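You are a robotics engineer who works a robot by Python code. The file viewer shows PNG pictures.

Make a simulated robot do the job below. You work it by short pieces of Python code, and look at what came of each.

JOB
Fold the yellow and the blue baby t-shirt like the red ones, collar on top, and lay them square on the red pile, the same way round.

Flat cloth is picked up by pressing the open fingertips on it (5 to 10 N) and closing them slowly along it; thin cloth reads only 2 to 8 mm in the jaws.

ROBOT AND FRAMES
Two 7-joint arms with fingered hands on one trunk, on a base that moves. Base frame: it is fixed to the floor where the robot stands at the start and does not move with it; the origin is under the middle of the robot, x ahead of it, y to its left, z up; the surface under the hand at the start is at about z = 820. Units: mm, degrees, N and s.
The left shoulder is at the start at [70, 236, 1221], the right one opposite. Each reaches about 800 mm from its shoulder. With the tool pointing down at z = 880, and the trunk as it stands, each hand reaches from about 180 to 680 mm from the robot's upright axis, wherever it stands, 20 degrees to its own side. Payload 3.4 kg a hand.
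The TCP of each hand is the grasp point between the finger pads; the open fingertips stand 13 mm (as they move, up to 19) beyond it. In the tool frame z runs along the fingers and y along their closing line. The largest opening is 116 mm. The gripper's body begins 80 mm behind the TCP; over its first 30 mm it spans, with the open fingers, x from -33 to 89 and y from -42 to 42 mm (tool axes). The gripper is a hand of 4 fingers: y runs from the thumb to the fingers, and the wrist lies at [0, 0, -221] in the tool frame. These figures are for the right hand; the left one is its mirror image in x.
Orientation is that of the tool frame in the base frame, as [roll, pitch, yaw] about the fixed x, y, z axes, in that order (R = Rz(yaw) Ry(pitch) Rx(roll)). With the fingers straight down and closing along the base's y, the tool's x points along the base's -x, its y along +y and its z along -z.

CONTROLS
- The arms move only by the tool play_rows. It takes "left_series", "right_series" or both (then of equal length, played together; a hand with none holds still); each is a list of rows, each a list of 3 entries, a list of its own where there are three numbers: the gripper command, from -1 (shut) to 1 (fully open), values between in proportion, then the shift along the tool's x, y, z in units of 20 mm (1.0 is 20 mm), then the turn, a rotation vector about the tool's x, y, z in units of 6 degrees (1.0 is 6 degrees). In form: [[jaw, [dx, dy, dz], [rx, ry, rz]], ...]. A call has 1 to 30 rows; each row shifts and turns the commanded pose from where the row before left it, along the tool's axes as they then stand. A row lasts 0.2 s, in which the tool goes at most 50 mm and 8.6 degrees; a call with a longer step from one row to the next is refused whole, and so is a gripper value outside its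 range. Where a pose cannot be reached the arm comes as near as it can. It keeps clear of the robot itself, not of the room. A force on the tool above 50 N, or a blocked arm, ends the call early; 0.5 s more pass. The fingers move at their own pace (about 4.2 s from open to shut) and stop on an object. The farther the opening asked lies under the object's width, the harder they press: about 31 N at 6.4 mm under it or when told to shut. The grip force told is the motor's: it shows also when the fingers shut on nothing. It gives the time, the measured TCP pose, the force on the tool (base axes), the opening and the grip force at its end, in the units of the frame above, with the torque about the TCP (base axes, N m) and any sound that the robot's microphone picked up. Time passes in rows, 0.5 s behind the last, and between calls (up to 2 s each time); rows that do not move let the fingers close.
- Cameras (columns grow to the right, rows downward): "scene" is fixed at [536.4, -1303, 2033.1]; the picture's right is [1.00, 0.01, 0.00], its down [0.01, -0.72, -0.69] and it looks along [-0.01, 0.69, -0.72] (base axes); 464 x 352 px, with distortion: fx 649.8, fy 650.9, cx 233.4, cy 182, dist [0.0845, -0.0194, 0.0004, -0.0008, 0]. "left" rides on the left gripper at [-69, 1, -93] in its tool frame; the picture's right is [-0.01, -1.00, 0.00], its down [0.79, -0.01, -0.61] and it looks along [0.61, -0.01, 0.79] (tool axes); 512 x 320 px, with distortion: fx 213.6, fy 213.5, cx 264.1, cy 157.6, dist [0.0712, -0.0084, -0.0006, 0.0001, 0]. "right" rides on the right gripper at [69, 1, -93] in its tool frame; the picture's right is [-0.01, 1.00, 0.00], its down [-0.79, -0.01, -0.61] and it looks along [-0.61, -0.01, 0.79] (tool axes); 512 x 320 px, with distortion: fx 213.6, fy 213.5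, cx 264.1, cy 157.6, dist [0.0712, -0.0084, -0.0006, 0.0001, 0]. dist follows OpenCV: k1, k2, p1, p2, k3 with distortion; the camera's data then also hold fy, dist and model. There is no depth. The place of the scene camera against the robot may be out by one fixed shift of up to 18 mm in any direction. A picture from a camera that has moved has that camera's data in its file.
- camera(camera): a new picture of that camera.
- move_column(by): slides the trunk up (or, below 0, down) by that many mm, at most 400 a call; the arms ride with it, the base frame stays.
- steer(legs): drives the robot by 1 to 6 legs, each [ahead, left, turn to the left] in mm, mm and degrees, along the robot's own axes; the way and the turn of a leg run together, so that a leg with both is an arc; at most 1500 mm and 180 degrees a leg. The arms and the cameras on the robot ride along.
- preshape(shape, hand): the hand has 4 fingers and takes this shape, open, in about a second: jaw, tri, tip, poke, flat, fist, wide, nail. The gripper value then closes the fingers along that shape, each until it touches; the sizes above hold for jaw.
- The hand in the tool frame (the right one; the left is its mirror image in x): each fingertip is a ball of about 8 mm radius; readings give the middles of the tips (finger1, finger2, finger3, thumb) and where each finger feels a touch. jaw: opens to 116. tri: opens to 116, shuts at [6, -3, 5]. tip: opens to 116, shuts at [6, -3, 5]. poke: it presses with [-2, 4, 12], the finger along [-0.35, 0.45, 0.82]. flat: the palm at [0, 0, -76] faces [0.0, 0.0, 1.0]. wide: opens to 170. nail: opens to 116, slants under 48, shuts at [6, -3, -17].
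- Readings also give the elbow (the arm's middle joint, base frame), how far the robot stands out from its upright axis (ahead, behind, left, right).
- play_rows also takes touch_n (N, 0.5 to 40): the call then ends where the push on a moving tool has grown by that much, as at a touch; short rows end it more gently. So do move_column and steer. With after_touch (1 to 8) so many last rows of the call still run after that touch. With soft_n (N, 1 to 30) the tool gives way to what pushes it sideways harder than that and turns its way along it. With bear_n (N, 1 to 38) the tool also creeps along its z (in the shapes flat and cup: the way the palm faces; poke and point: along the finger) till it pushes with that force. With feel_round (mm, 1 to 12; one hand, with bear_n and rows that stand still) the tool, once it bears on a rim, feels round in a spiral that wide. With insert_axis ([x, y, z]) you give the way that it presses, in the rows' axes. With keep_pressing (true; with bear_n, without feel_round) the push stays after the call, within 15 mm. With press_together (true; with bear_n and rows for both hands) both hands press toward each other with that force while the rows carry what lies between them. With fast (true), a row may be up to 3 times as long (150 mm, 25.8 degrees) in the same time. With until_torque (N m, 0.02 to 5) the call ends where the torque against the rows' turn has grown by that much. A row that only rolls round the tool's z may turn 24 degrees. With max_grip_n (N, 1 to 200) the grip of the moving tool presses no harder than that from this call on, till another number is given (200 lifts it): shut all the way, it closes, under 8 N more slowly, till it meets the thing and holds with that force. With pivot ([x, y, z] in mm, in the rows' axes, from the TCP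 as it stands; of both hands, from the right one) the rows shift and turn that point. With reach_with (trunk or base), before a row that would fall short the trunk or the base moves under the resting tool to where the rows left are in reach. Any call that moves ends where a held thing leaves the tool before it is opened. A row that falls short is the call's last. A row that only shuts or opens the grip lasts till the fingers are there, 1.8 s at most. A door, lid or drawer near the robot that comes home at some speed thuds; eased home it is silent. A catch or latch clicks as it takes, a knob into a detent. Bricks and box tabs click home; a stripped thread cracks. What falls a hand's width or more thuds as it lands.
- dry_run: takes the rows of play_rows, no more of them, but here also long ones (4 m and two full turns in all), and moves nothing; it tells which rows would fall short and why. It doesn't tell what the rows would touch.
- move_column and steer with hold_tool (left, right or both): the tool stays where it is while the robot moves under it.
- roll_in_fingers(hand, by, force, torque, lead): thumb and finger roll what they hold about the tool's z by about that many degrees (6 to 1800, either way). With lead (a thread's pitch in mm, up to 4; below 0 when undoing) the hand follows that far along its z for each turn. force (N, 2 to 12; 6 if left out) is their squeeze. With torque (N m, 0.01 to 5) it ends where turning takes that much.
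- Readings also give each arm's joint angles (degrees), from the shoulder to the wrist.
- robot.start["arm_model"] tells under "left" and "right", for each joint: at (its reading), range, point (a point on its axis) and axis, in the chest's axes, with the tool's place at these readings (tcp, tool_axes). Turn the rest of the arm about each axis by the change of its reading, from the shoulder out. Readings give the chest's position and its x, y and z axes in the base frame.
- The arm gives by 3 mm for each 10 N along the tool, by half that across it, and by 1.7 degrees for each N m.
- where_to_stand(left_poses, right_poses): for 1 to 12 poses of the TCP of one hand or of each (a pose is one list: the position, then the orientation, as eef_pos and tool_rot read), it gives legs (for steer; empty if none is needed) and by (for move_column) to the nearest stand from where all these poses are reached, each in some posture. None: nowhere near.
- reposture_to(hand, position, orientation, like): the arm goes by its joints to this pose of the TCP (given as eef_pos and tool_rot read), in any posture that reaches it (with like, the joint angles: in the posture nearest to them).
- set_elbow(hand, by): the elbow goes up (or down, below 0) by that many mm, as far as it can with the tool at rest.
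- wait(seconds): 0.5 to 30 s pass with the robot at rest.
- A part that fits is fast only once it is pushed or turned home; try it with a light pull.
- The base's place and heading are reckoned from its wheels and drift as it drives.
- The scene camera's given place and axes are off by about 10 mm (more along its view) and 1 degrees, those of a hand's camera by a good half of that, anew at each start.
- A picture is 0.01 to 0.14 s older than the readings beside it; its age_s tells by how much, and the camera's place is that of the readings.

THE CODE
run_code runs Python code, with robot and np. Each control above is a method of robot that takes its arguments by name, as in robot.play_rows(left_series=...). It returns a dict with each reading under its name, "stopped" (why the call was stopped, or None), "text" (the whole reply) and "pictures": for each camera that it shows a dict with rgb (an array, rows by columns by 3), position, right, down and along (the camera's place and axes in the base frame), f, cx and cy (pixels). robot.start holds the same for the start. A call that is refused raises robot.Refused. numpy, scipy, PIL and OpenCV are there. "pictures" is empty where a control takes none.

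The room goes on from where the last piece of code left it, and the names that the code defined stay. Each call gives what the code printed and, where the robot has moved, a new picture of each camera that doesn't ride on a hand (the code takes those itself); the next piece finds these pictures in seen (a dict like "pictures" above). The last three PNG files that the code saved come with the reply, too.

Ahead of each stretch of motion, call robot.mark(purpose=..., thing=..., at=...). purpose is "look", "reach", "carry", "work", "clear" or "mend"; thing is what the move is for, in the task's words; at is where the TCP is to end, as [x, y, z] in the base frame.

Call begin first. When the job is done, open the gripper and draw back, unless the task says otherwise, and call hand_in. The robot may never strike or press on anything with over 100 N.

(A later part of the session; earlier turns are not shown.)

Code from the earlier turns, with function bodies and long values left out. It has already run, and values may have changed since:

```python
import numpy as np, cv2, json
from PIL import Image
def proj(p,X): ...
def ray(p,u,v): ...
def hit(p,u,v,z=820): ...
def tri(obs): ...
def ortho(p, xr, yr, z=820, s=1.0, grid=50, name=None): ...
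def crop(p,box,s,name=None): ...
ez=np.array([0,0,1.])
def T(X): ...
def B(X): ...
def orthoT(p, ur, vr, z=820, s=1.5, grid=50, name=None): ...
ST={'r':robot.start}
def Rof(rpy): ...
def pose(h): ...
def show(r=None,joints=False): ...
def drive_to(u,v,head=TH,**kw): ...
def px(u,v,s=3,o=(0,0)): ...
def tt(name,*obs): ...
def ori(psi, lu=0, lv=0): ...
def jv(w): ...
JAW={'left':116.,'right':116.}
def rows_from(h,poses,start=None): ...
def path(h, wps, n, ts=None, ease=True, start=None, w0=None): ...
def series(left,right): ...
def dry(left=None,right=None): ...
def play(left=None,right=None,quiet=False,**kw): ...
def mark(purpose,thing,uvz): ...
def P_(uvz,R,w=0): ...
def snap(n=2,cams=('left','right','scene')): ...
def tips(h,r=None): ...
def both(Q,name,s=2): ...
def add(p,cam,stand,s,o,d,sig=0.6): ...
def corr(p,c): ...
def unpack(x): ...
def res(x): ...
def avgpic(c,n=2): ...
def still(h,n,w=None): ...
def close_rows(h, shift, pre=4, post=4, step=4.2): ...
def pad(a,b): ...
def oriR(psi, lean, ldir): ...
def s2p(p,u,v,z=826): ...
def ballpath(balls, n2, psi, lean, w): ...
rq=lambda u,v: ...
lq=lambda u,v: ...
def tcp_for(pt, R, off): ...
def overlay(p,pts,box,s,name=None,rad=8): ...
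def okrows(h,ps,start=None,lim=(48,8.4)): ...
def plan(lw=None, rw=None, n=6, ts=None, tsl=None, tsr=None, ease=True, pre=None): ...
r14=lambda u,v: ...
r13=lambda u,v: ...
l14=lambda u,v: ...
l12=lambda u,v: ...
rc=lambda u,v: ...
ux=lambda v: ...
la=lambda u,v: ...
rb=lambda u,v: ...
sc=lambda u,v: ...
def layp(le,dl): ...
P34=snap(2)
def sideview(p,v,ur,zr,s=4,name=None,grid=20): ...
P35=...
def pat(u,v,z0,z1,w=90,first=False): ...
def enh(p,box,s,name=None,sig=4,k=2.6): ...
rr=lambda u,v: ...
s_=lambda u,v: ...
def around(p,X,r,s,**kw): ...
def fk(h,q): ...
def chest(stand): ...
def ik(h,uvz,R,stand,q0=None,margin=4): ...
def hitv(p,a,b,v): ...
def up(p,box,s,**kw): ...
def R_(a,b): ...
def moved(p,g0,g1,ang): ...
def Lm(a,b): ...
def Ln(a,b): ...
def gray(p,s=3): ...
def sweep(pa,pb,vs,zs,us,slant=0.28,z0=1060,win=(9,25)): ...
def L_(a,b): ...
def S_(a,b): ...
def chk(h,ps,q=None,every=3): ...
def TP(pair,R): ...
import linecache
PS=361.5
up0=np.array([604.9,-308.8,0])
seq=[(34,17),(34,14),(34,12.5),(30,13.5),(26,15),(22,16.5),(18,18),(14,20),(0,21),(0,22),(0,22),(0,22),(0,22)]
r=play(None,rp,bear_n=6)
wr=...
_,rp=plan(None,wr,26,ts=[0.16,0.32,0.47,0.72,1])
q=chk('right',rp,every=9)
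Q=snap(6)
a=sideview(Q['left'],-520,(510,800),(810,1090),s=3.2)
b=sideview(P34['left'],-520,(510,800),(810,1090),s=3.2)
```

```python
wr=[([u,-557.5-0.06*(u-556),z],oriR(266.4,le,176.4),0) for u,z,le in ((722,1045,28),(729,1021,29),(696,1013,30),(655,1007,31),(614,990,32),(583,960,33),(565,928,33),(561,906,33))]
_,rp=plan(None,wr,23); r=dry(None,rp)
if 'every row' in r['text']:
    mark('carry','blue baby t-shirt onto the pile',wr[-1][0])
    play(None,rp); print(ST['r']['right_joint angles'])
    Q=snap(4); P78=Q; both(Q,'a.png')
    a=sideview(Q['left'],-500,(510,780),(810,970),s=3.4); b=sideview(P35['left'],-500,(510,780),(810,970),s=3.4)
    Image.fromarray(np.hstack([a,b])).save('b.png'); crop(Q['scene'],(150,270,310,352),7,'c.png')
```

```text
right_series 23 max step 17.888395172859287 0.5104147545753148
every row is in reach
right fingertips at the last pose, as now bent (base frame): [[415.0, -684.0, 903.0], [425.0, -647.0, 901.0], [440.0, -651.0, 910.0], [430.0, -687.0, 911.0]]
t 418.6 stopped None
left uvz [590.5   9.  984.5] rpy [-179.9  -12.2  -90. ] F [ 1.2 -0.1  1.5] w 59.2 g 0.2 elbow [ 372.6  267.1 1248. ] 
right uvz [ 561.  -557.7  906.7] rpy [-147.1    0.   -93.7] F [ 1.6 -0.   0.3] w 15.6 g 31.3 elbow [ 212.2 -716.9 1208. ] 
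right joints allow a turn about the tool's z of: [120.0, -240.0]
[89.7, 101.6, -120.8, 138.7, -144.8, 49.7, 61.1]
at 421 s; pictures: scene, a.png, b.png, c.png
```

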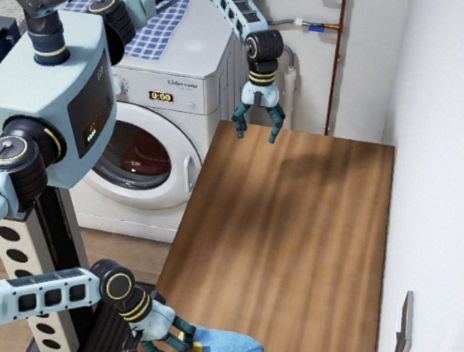

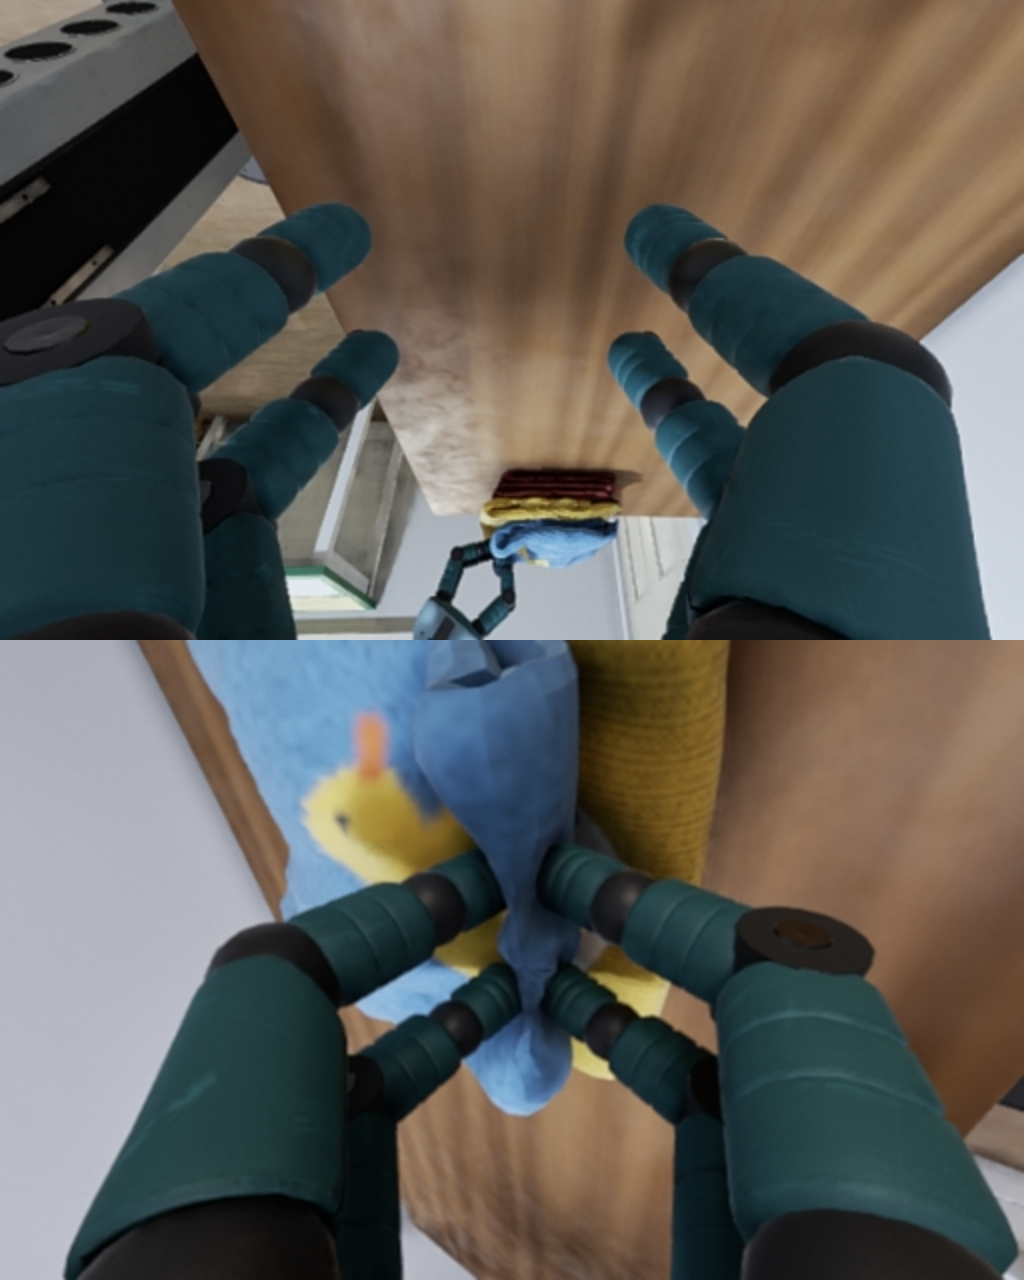

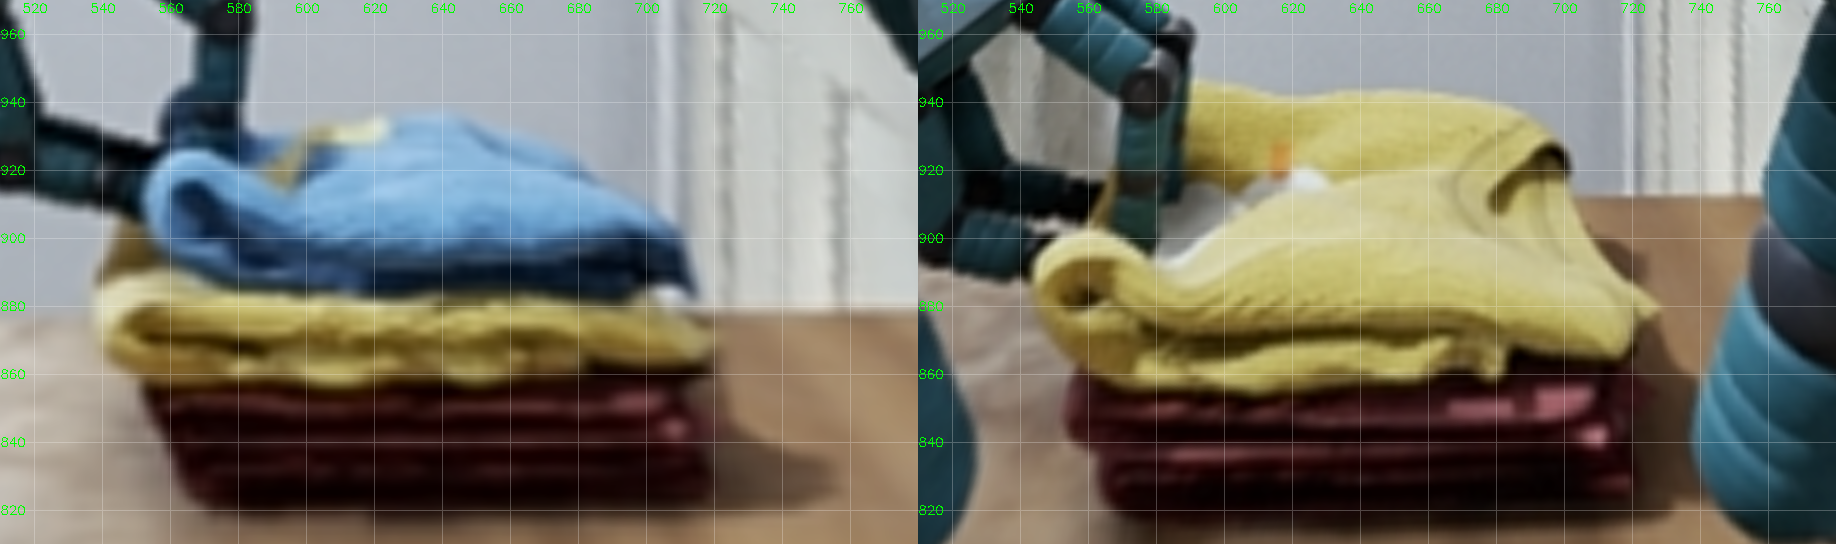

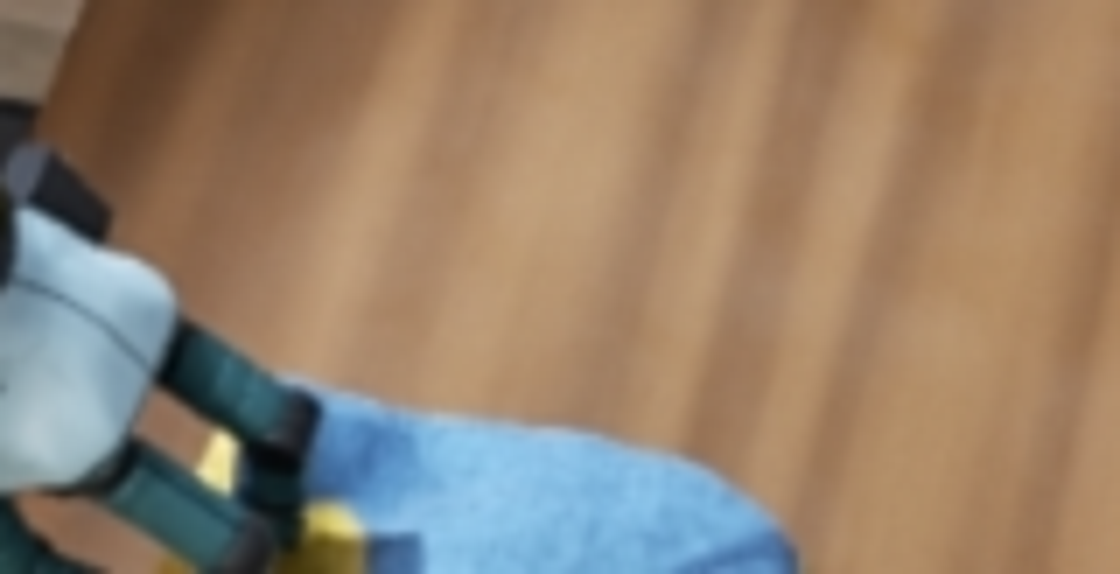

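```python
pr=T(pose('right')[0])
mark('clear','blue baby t-shirt on the pile',[600,-560,990])
r0=path('right',[(pr+[-2,0,4],oriR(266.4,31,176.4),38)],7,ease=False)
_,rp=plan(None,[(pr+[-3,0,45],oriR(266.4,19,176.4),50),([602,-560,992],ori(266.4),86)],10,ts=[0.42,1],pre=(None,r0))
chk('right',rp,every=20)
play(None,rp)
Q=snap(4); P79=Q; both(Q,'a.png')
sideview(Q['left'],-500,(510,780),(810,970),s=3.6,name='b.png'); orthoT(Q['right'],(490,780),(-700,-420),z=905,s=3.2,grid=20,name='c.png');
```

```text
right 16 [ 602. -560.  992.] [ 101.   77. -104.  110.  -89.   86.   37.] 0.0 [ 332. -701. 1232.]
t 425.0 stopped None
left uvz [590.6   9.  984.4] rpy [-179.9  -12.2  -90. ] F [1.1 0.1 0.8] w 59.2 g 0.1 elbow [ 372.6  267.1 1248. ] 
right uvz [ 602.  -559.7  991.9] rpy [179.9   0.1 -93.6] F [ 0.4  0.1 -0.2] w 87.8 g 0.1 elbow [ 331.1 -703.6 1231. ] 
right joints allow a turn about the tool's z of: [130.0, -210.0]
at 425 s; pictures: scene, a.png, b.png, c.png
```

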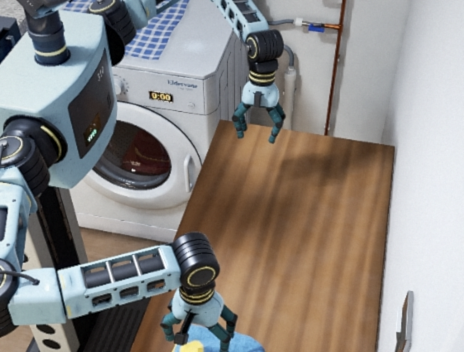

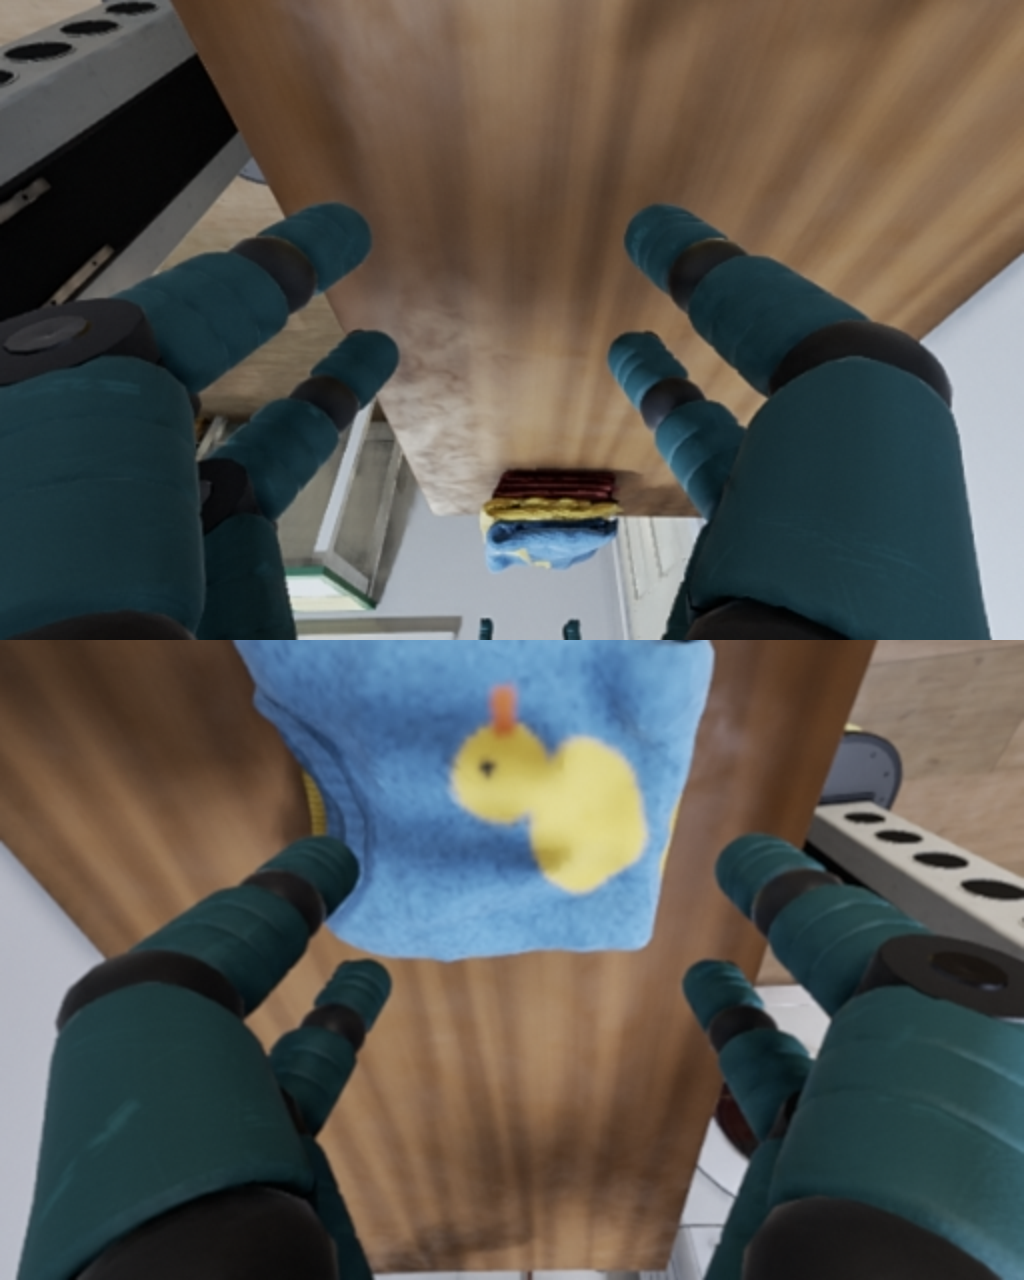

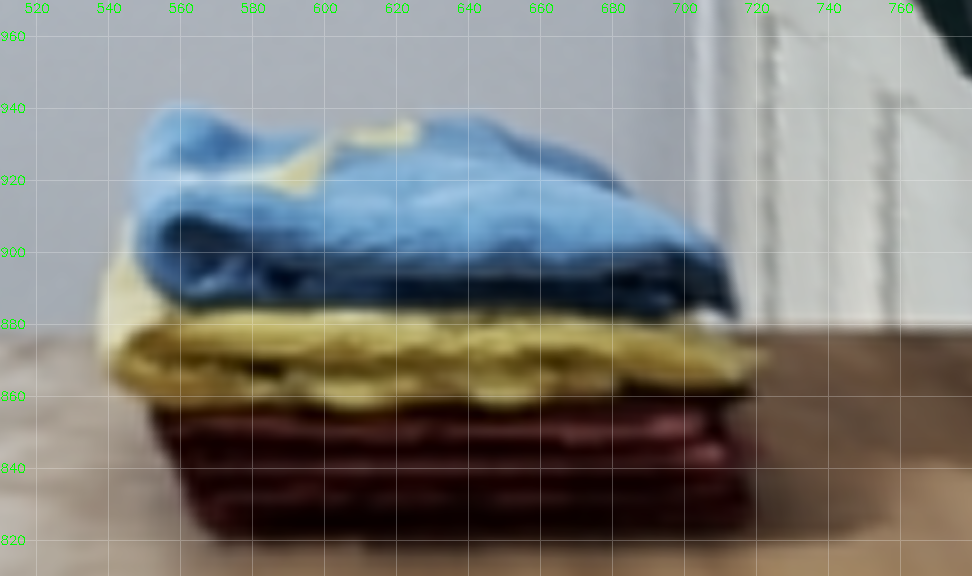

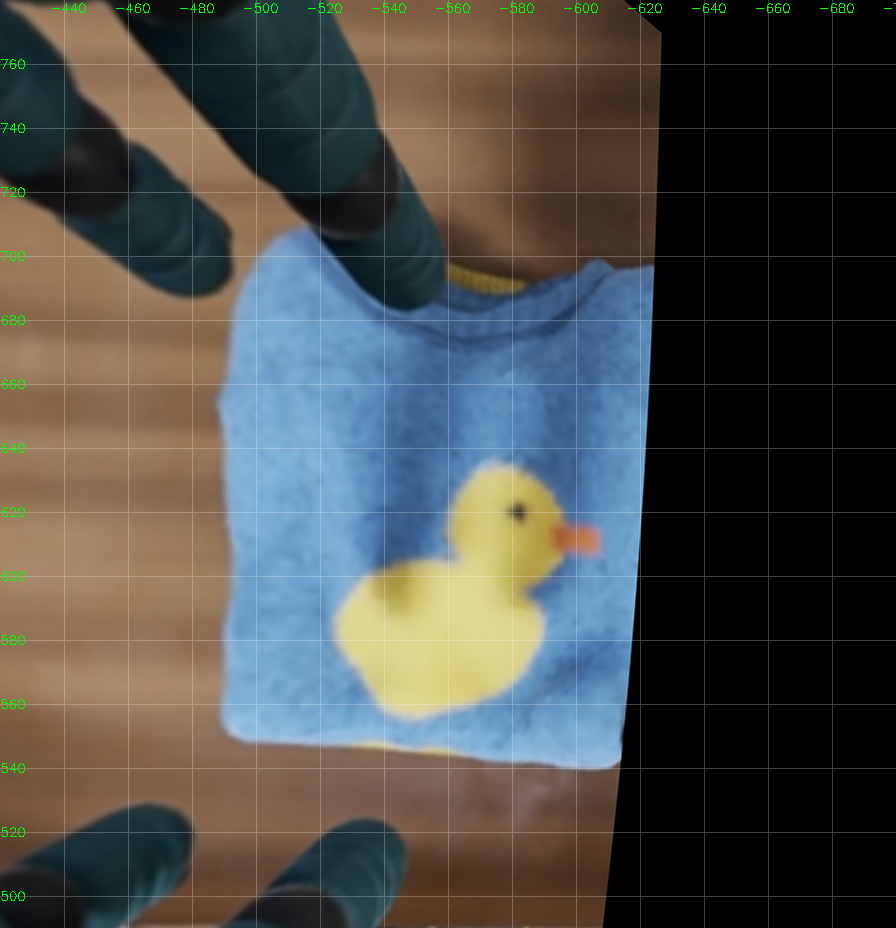

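```python
RPb=ori(266.4)
def pat2(u,v,z0,z1,via=None,w=84):
    mark('work','pat the blue baby t-shirt flat on the pile',[u,v,z1+12])
    _,rp=plan(None,(via or [])+[((u,v,z0),RPb,w)],6 if not via else 7); play(None,rp,quiet=True)
    _,rp=plan(None,[((u,v,z1),RPb,w)],9,ease=False); return play(None,rp,touch_n=8)
pat2(613,-529,936,872)
pat2(609,-592,936,872,via=[((613,-531,925),RPb,84),((611,-560,946),RPb,84)])
mark('clear','blue baby t-shirt on the pile',[622,-562,1075])
_,rp=plan(None,[((609,-592,935),RPb,86),((622,-562,1075),RPb,110)],10); play(None,rp)
Q=snap(4); P80=Q; both(Q,'a.png')
sideview(Q['left'],-500,(510,780),(810,970),s=3.6,name='b.png'); orthoT(Q['right'],(490,780),(-700,-420),z=900,s=3.2,grid=20,name='c.png');
```

```text
right joints allow a turn about the tool's z of: [130.0, -210.0]
t 429.5 stopped stopped in row 8 (right hand): the force on the tool changed by as much as was asked; the commanded pose now lies on the row's line, as far along as the tool got
left uvz [590.7   9.3 984.1] rpy [-179.9  -12.3  -90. ] F [1.  0.  0.9] w 59.2 g 0.1 elbow [ 372.6  267.1 1248. ] 
right uvz [ 613.6 -528.9  892.6] rpy [-179.8    0.1  -93.6] F [0.2 0.  6.1] w 81.8 g 0.1 elbow [ 368.6 -688.  1212. ] 
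right joints allow a turn about the tool's z of: [130.0, -210.0]
stopped in row 8 (right hand): the force on the tool changed by as much as was asked; the commanded pose now lies on the row's line, as far along as the tool got
right joints allow a turn about the tool's z of: [140.0, -200.0]
t 434.6 stopped stopped in row 9 (right hand): the force on the tool changed by as much as was asked; the commanded pose now lies on the row's line, as far along as the tool got
left uvz [590.5   9.1 984.3] rpy [-179.9  -12.2  -90. ] F [ 1.3 -0.6  0.8] w 59.2 g 0.1 elbow [ 372.6  267.1 1248. ] 
right uvz [ 609.1 -591.6  891. ] rpy [-179.8   -0.3  -93.6] F [-0.4 -0.2  5.9] w 84.6 g 0.1 elbow [ 338.7 -700.8 1210. ] 
right joints allow a turn about the tool's z of: [140.0, -200.0]
stopped in row 9 (right hand): the force on the tool changed by as much as was asked; the commanded pose now lies on the row's line, as far along as the tool got
t 437.3 stopped None
left uvz [590.5   9.  984.5] rpy [-179.9  -12.2  -90. ] F [ 1.5 -0.1  0.8] w 59.2 g 0.0 elbow [ 372.6  267.1 1248. ] 
right uvz [ 622.4 -562.6 1073.8] rpy [179.9   0.2 -93.6] F [ 0.4 -0.3 -0.1] w 110.8 g 0.2 elbow [ 350.  -696.3 1248. ] 
right joints allow a turn about the tool's z of: [130.0, -200.0]
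at 437 s; pictures: scene, a.png, b.png, c.png
```

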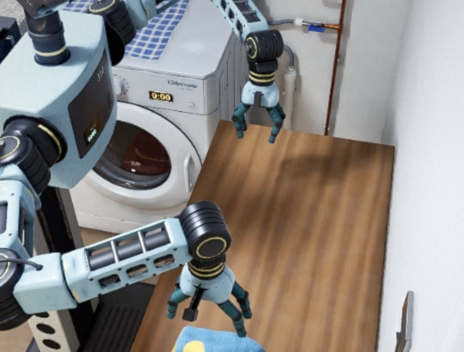

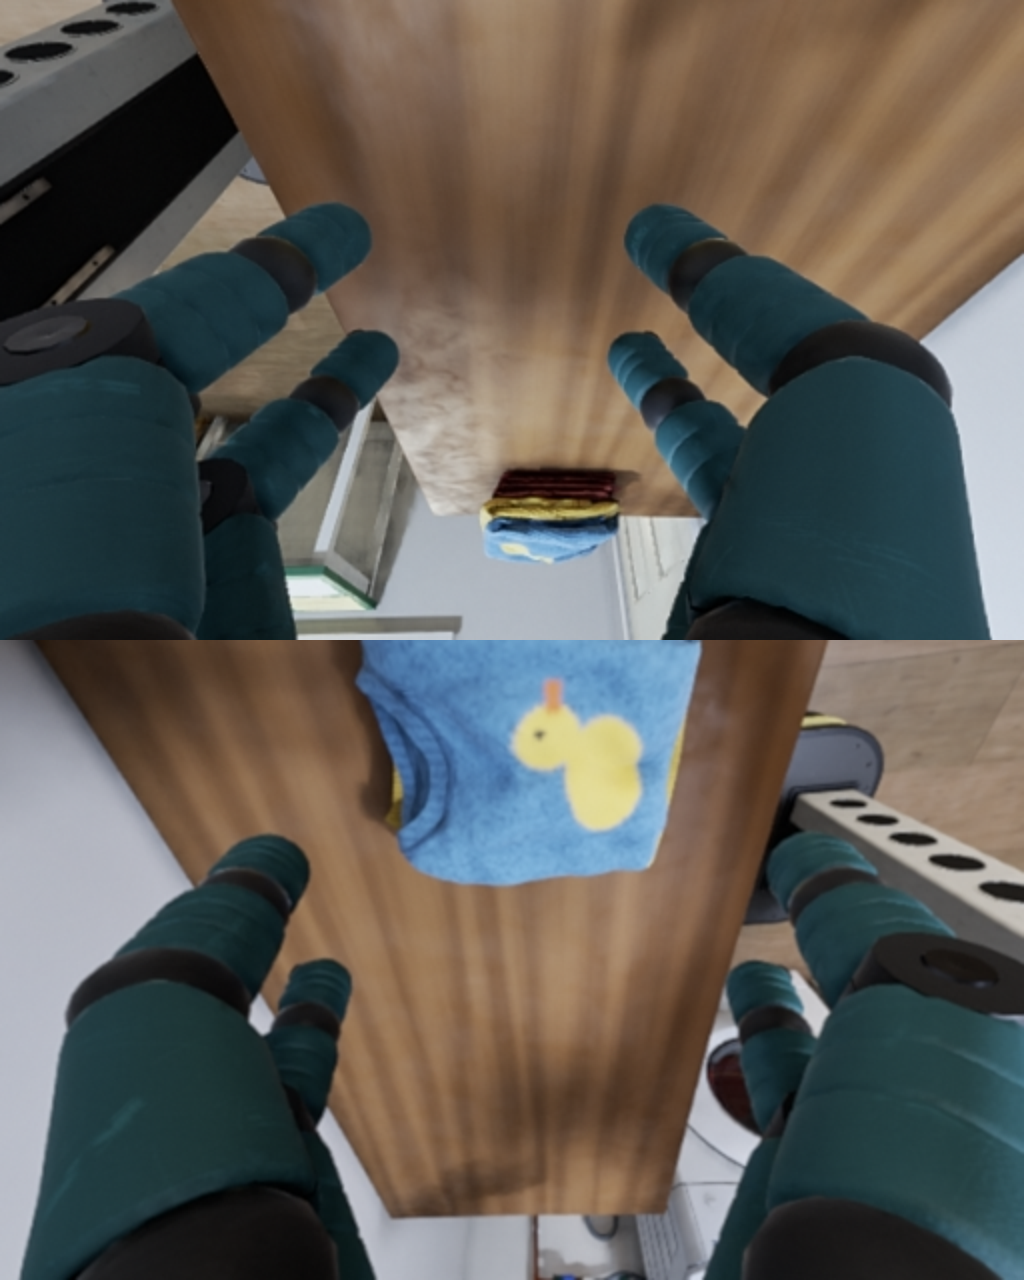

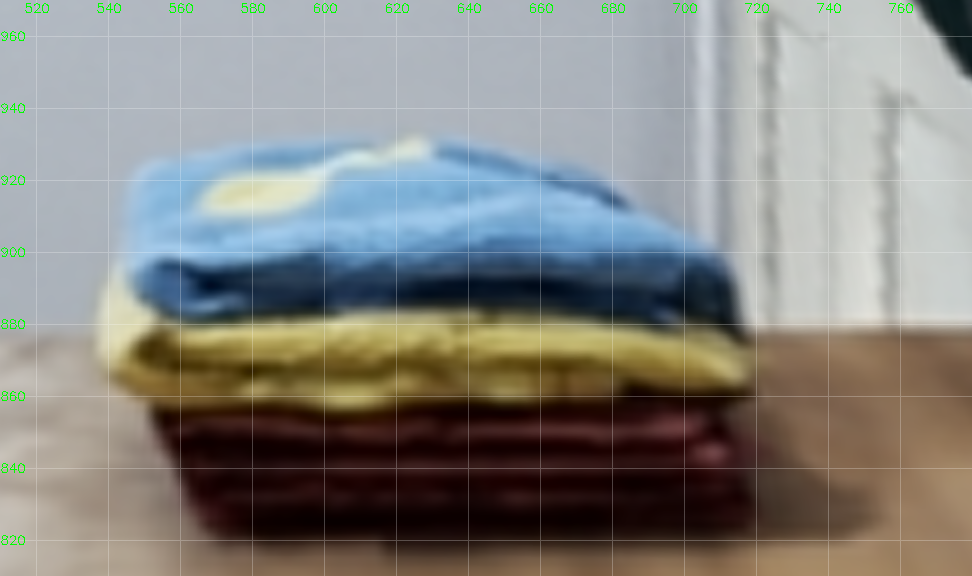

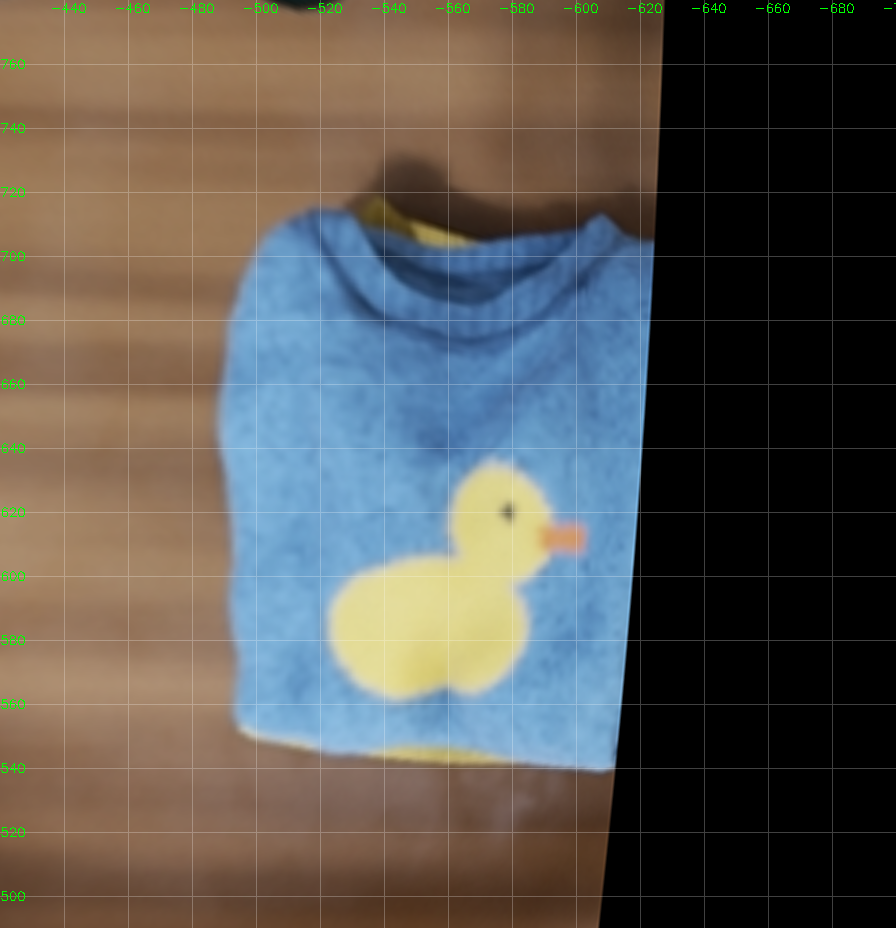

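```python
from PIL import Image
ps={c:robot.camera(camera=c)['pictures'][c] for c in ('scene','right','left')}
Image.fromarray(ps['scene']['rgb']).resize((1392,1056),Image.LANCZOS).save('fin_scene.png')
Image.fromarray(ps['right']['rgb']).resize((1280,800),Image.LANCZOS).save('fin_right.png')
Image.fromarray(ps['left']['rgb']).resize((1024,640),Image.LANCZOS).save('fin_left.png')
```

```text
at 437 s; pictures: fin_scene.png, fin_right.png, fin_left.png
```

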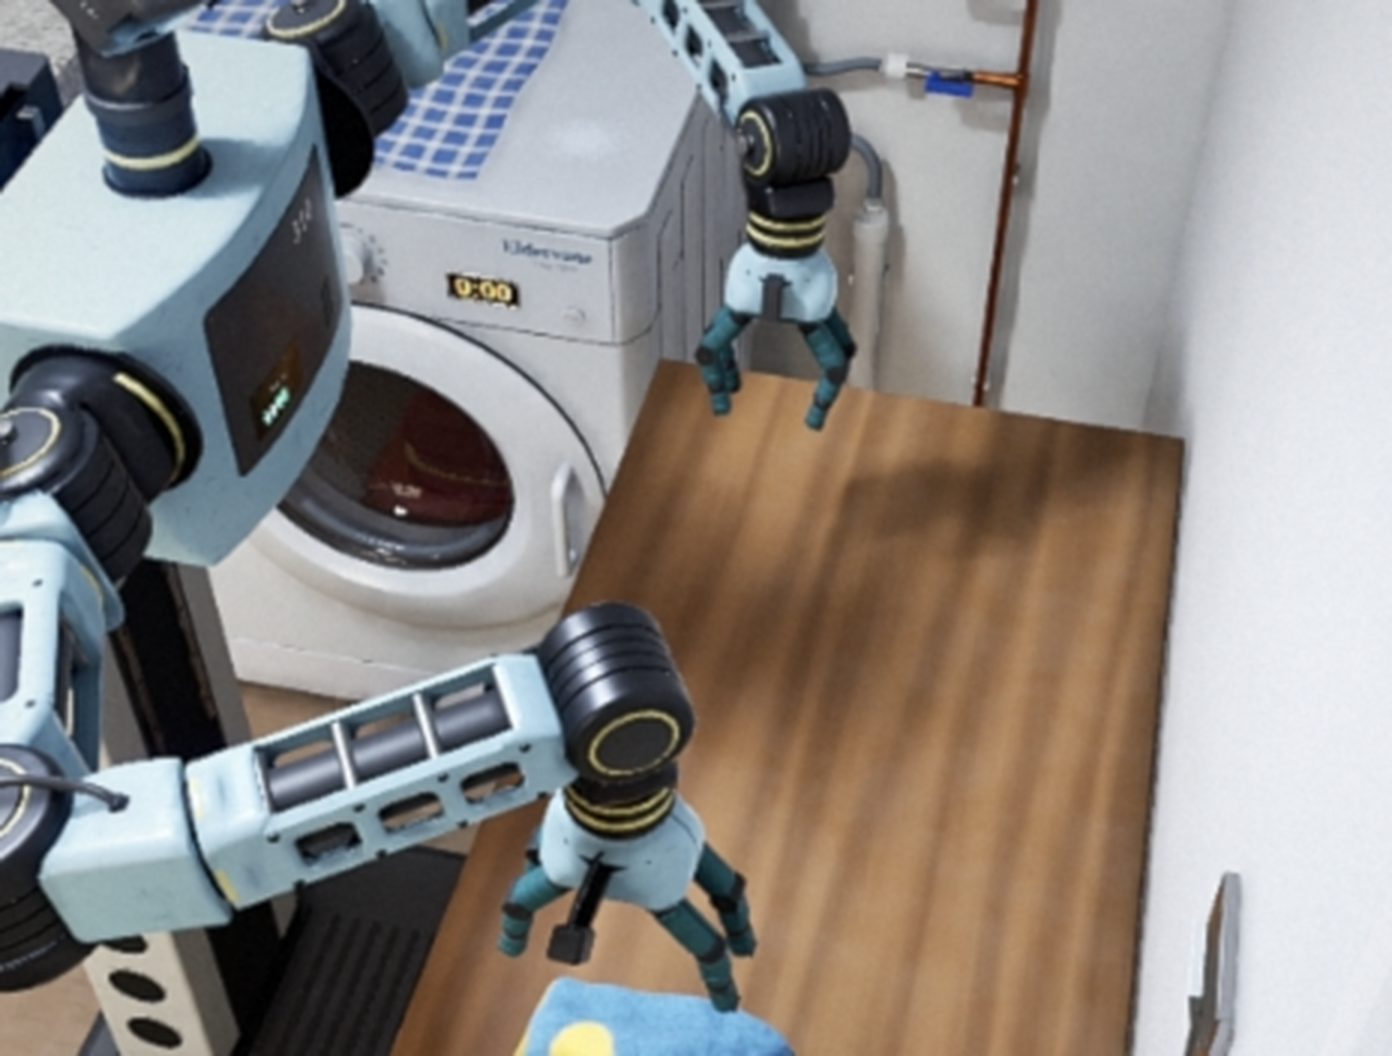

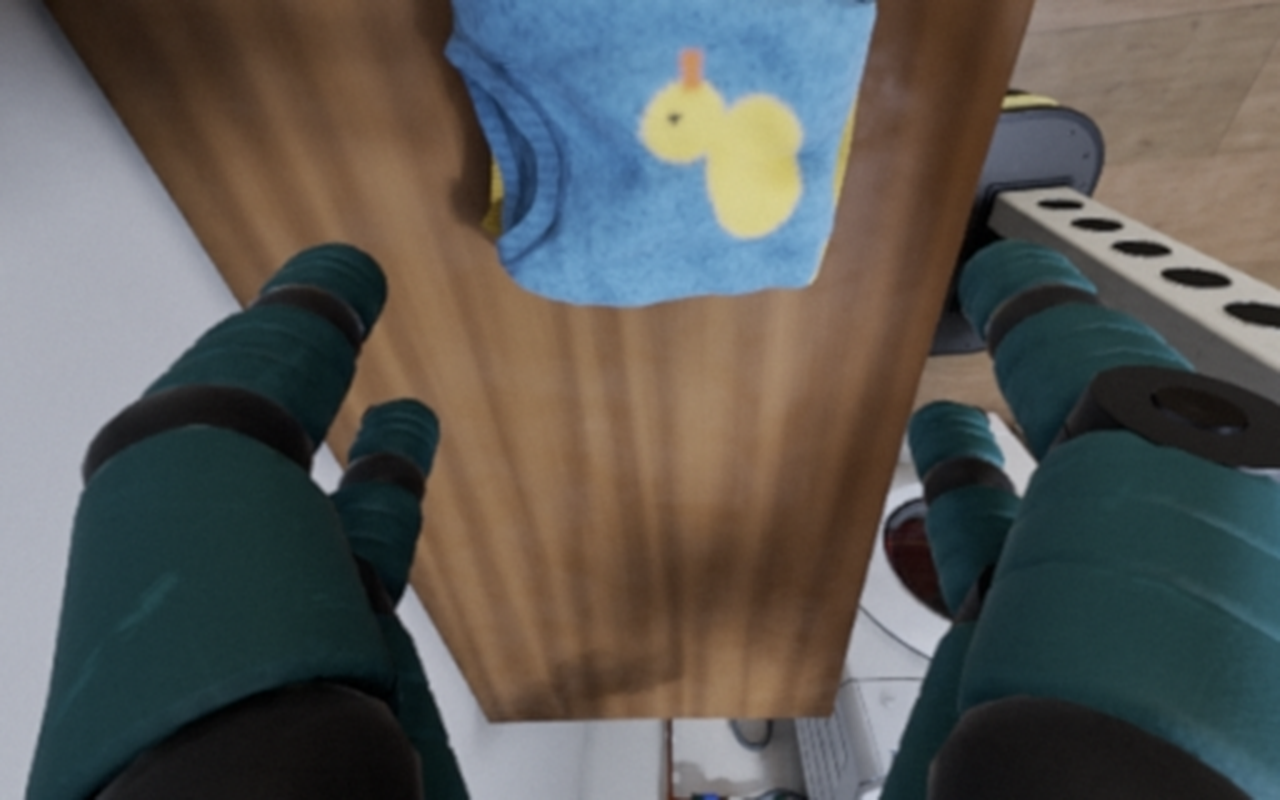

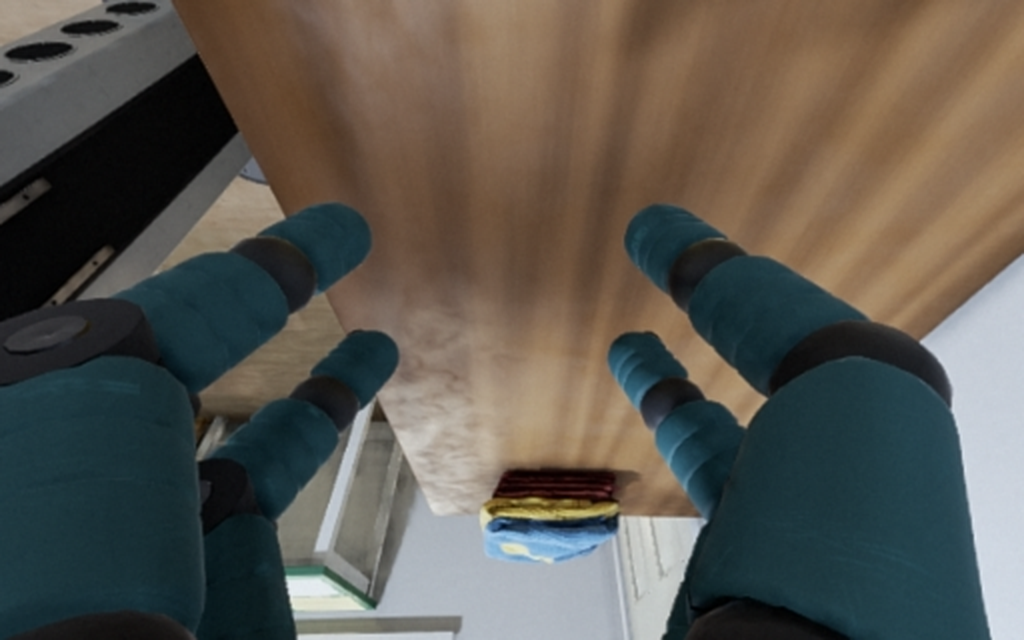

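```python
mark('clear','the pile of folded t-shirts',(560,-600,1130))
lp,rp=plan([((560,9,1010),None,116)] if False else None,[((560,-600,1130),ori(266.4,0,-10),116)],8)
a=series(None,rp)
a['left_series']=[[1.0,[0,0,-0.25],[0,0,0]] for _ in a['right_series']]
d=robot.dry_run(**a); print(d['text'])
```

```text
every row is in reach
left fingertips at the last pose, as now bent (base frame): [[547.0, -86.0, 1015.0], [538.0, -122.0, 1023.0], [613.0, -139.0, 1023.0], [621.0, -103.0, 1015.0]]
right fingertips at the last pose, as now bent (base frame): [[349.0, -708.0, 1122.0], [360.0, -672.0, 1129.0], [481.0, -707.0, 1127.0], [470.0, -743.0, 1121.0]]
at 437 s; pictures: scene
```

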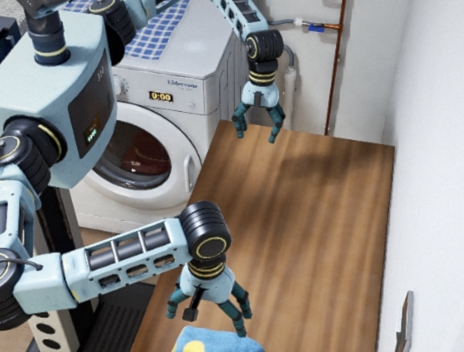

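```python
r=robot.play_rows(**a); ST['r']=r; JAW['left']=116; JAW['right']=116
show(); print(r['stopped'])
Q=snap(3)
Image.fromarray(Q['right']['rgb']).resize((1280,800),Image.LANCZOS).save('fin_right.png')
orthoT(Q['right'],(460,800),(-730,-400),z=905,s=2.5,grid=50,name='fin_ortho.png')
im=Image.fromarray(Q['left']['rgb']).crop((215,195,335,295)).rotate(180).resize((960,800),Image.LANCZOS); im.save('fin_left.png')
```

```text
t 439.6 stopped None
left uvz [ 590.4   17.6 1023.5] rpy [-179.9  -12.2  -90. ] F [ 1.2 -0.2  0.4] w 115.3 g 0.1 elbow [ 363.4  271.2 1255. ] 
right uvz [ 560.4 -599.8 1129.5] rpy [179.   10.1 -93.8] F [0.6 0.3 0.4] w 115.0 g 0.1 elbow [ 285.5 -714.8 1238. ] 
None
at 440 s; pictures: scene, fin_right.png, fin_ortho.png, fin_left.png
```

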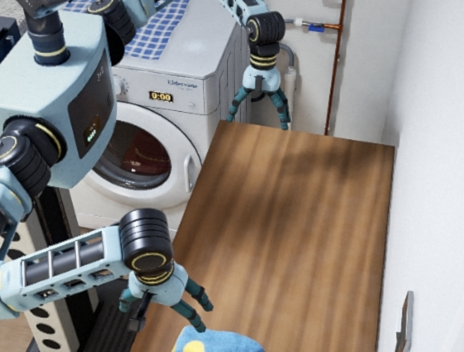

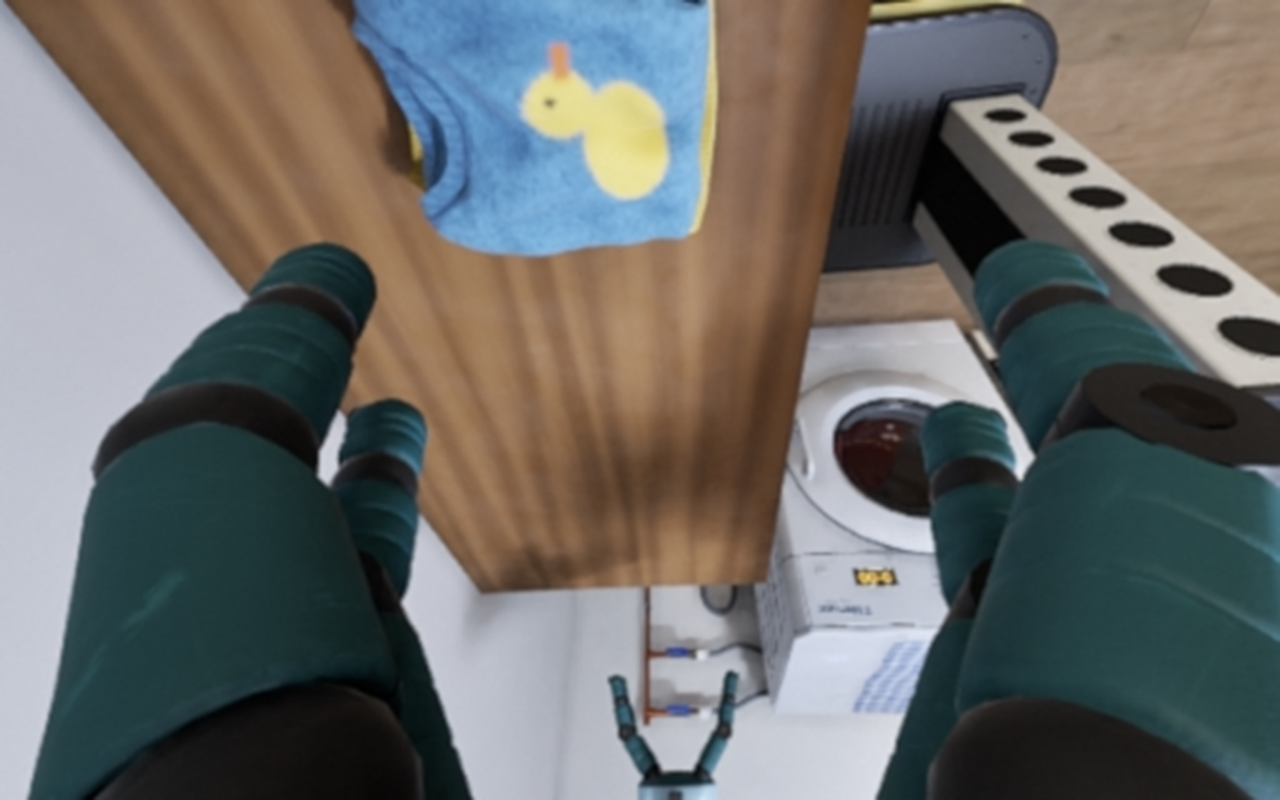

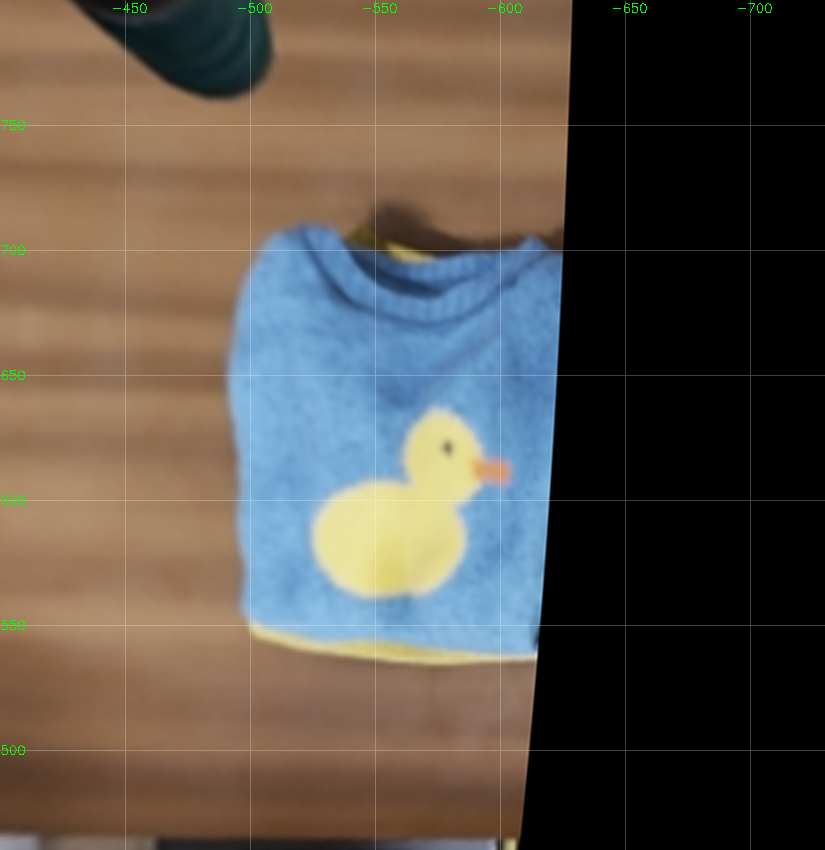

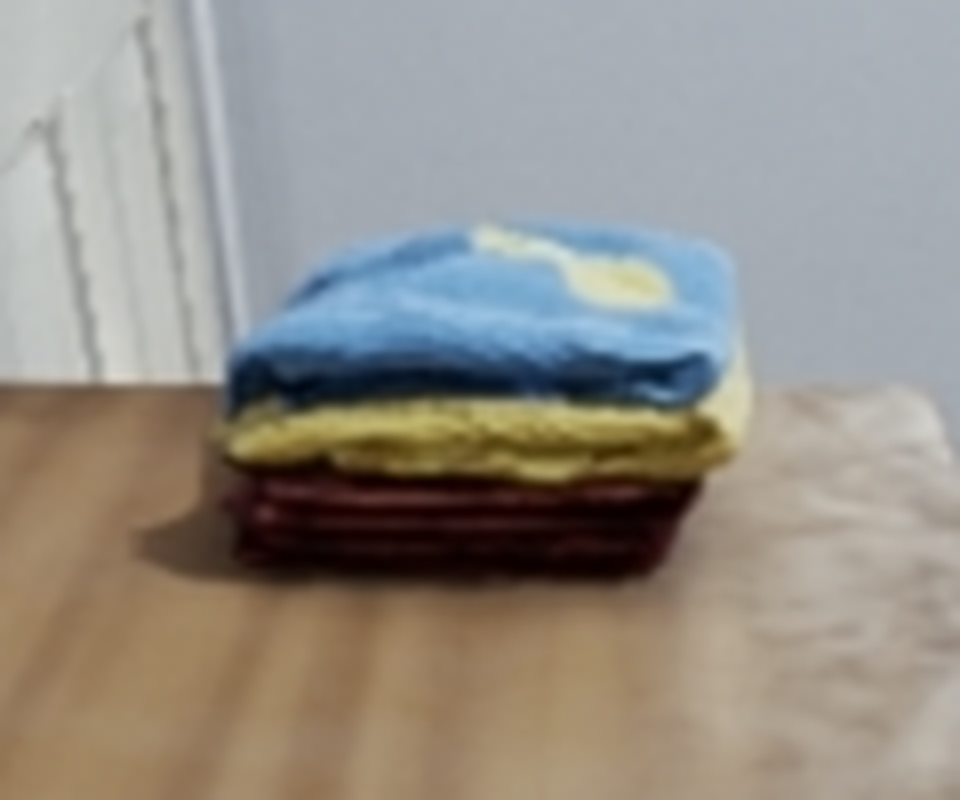

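```python
def campose(uvz,R):
    p=dict(Q['right']); t=B(uvz)
    p['position']=t+R@np.array([69,1,-93.]); p['right']=R@np.array([-0.01,1,0]); p['down']=R@np.array([-0.79,-0.01,-0.61]); p['along']=R@np.array([-0.61,-0.01,0.79]); return p
pts=np.array([[540,-660,905],[720,-660,905],[540,-660,822],[720,-660,822],[540,-490,905],[720,-490,905]],float)
for uvz,o in [((560,-600,1130),(266.4,0,-10)),((560,-660,1130),(266.4,0,5)),((550,-680,1130),(266.4,0,0)),((540,-690,1120),(266.4,0,3))]:
    print(uvz,o,np.round(proj(campose(uvz,ori(*o)),B(pts))).tolist())
_,rp=plan(None,[((550,-680,1130),ori(266.4,0,3),116)],6)
dry(None,rp)
```

```text
(560, -600, 1130) (266.4, 0, -10) [[277.0, -56.0], [97.0, -41.0], [273.0, -64.0], [130.0, -51.0], [279.0, 98.0], [169.0, 106.0]]
(560, -660, 1130) (266.4, 0, 5) [[279.0, 69.0], [153.0, 78.0], [277.0, 59.0], [174.0, 67.0], [282.0, 167.0], [186.0, 173.0]]
(550, -680, 1130) (266.4, 0, 0) [[272.0, 70.0], [146.0, 78.0], [271.0, 55.0], [167.0, 63.0], [276.0, 163.0], [183.0, 168.0]]
(540, -690, 1120) (266.4, 0, 3) [[266.0, 88.0], [142.0, 96.0], [266.0, 73.0], [164.0, 80.0], [272.0, 178.0], [178.0, 184.0]]
right_series 6 max step 17.17538088684816 2.793876526429164
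every row is in reach
right fingertips at the last pose, as now bent (base frame): [[319.0, -785.0, 1126.0], [329.0, -748.0, 1125.0], [456.0, -785.0, 1125.0], [445.0, -821.0, 1127.0]]
at 440 s; pictures: scene
```

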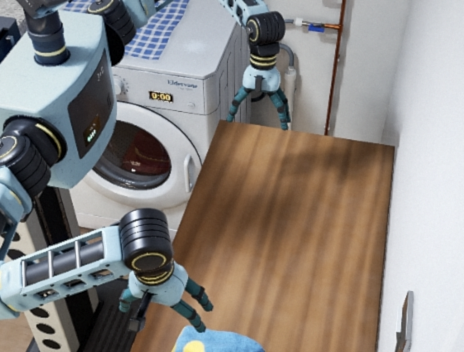

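```python
mark('clear','the pile of folded t-shirts',(550,-680,1130))
r=play(None,rp)
Q=snap(3)
Image.fromarray(Q['right']['rgb']).resize((1280,800),Image.LANCZOS).save('fin_right.png')
orthoT(Q['right'],(460,800),(-730,-400),z=905,s=2.5,grid=50,name='fin_ortho.png')
```

```text
t 441.3 stopped None
left uvz [ 590.1   17.4 1023.5] rpy [-179.9  -12.2  -90. ] F [ 1.5 -0.6  0.5] w 115.3 g 0.2 elbow [ 363.4  271.2 1255. ] 
right uvz [ 549.7 -680.4 1130.9] rpy [-179.5   -3.   -93.7] F [ 0.9 -0.1  0.2] w 115.0 g 0.2 elbow [ 269.6 -717.4 1234. ] 
right joints allow a turn about the tool's z of: [150.0, -190.0]
at 441 s; pictures: scene, fin_right.png, fin_ortho.png
```

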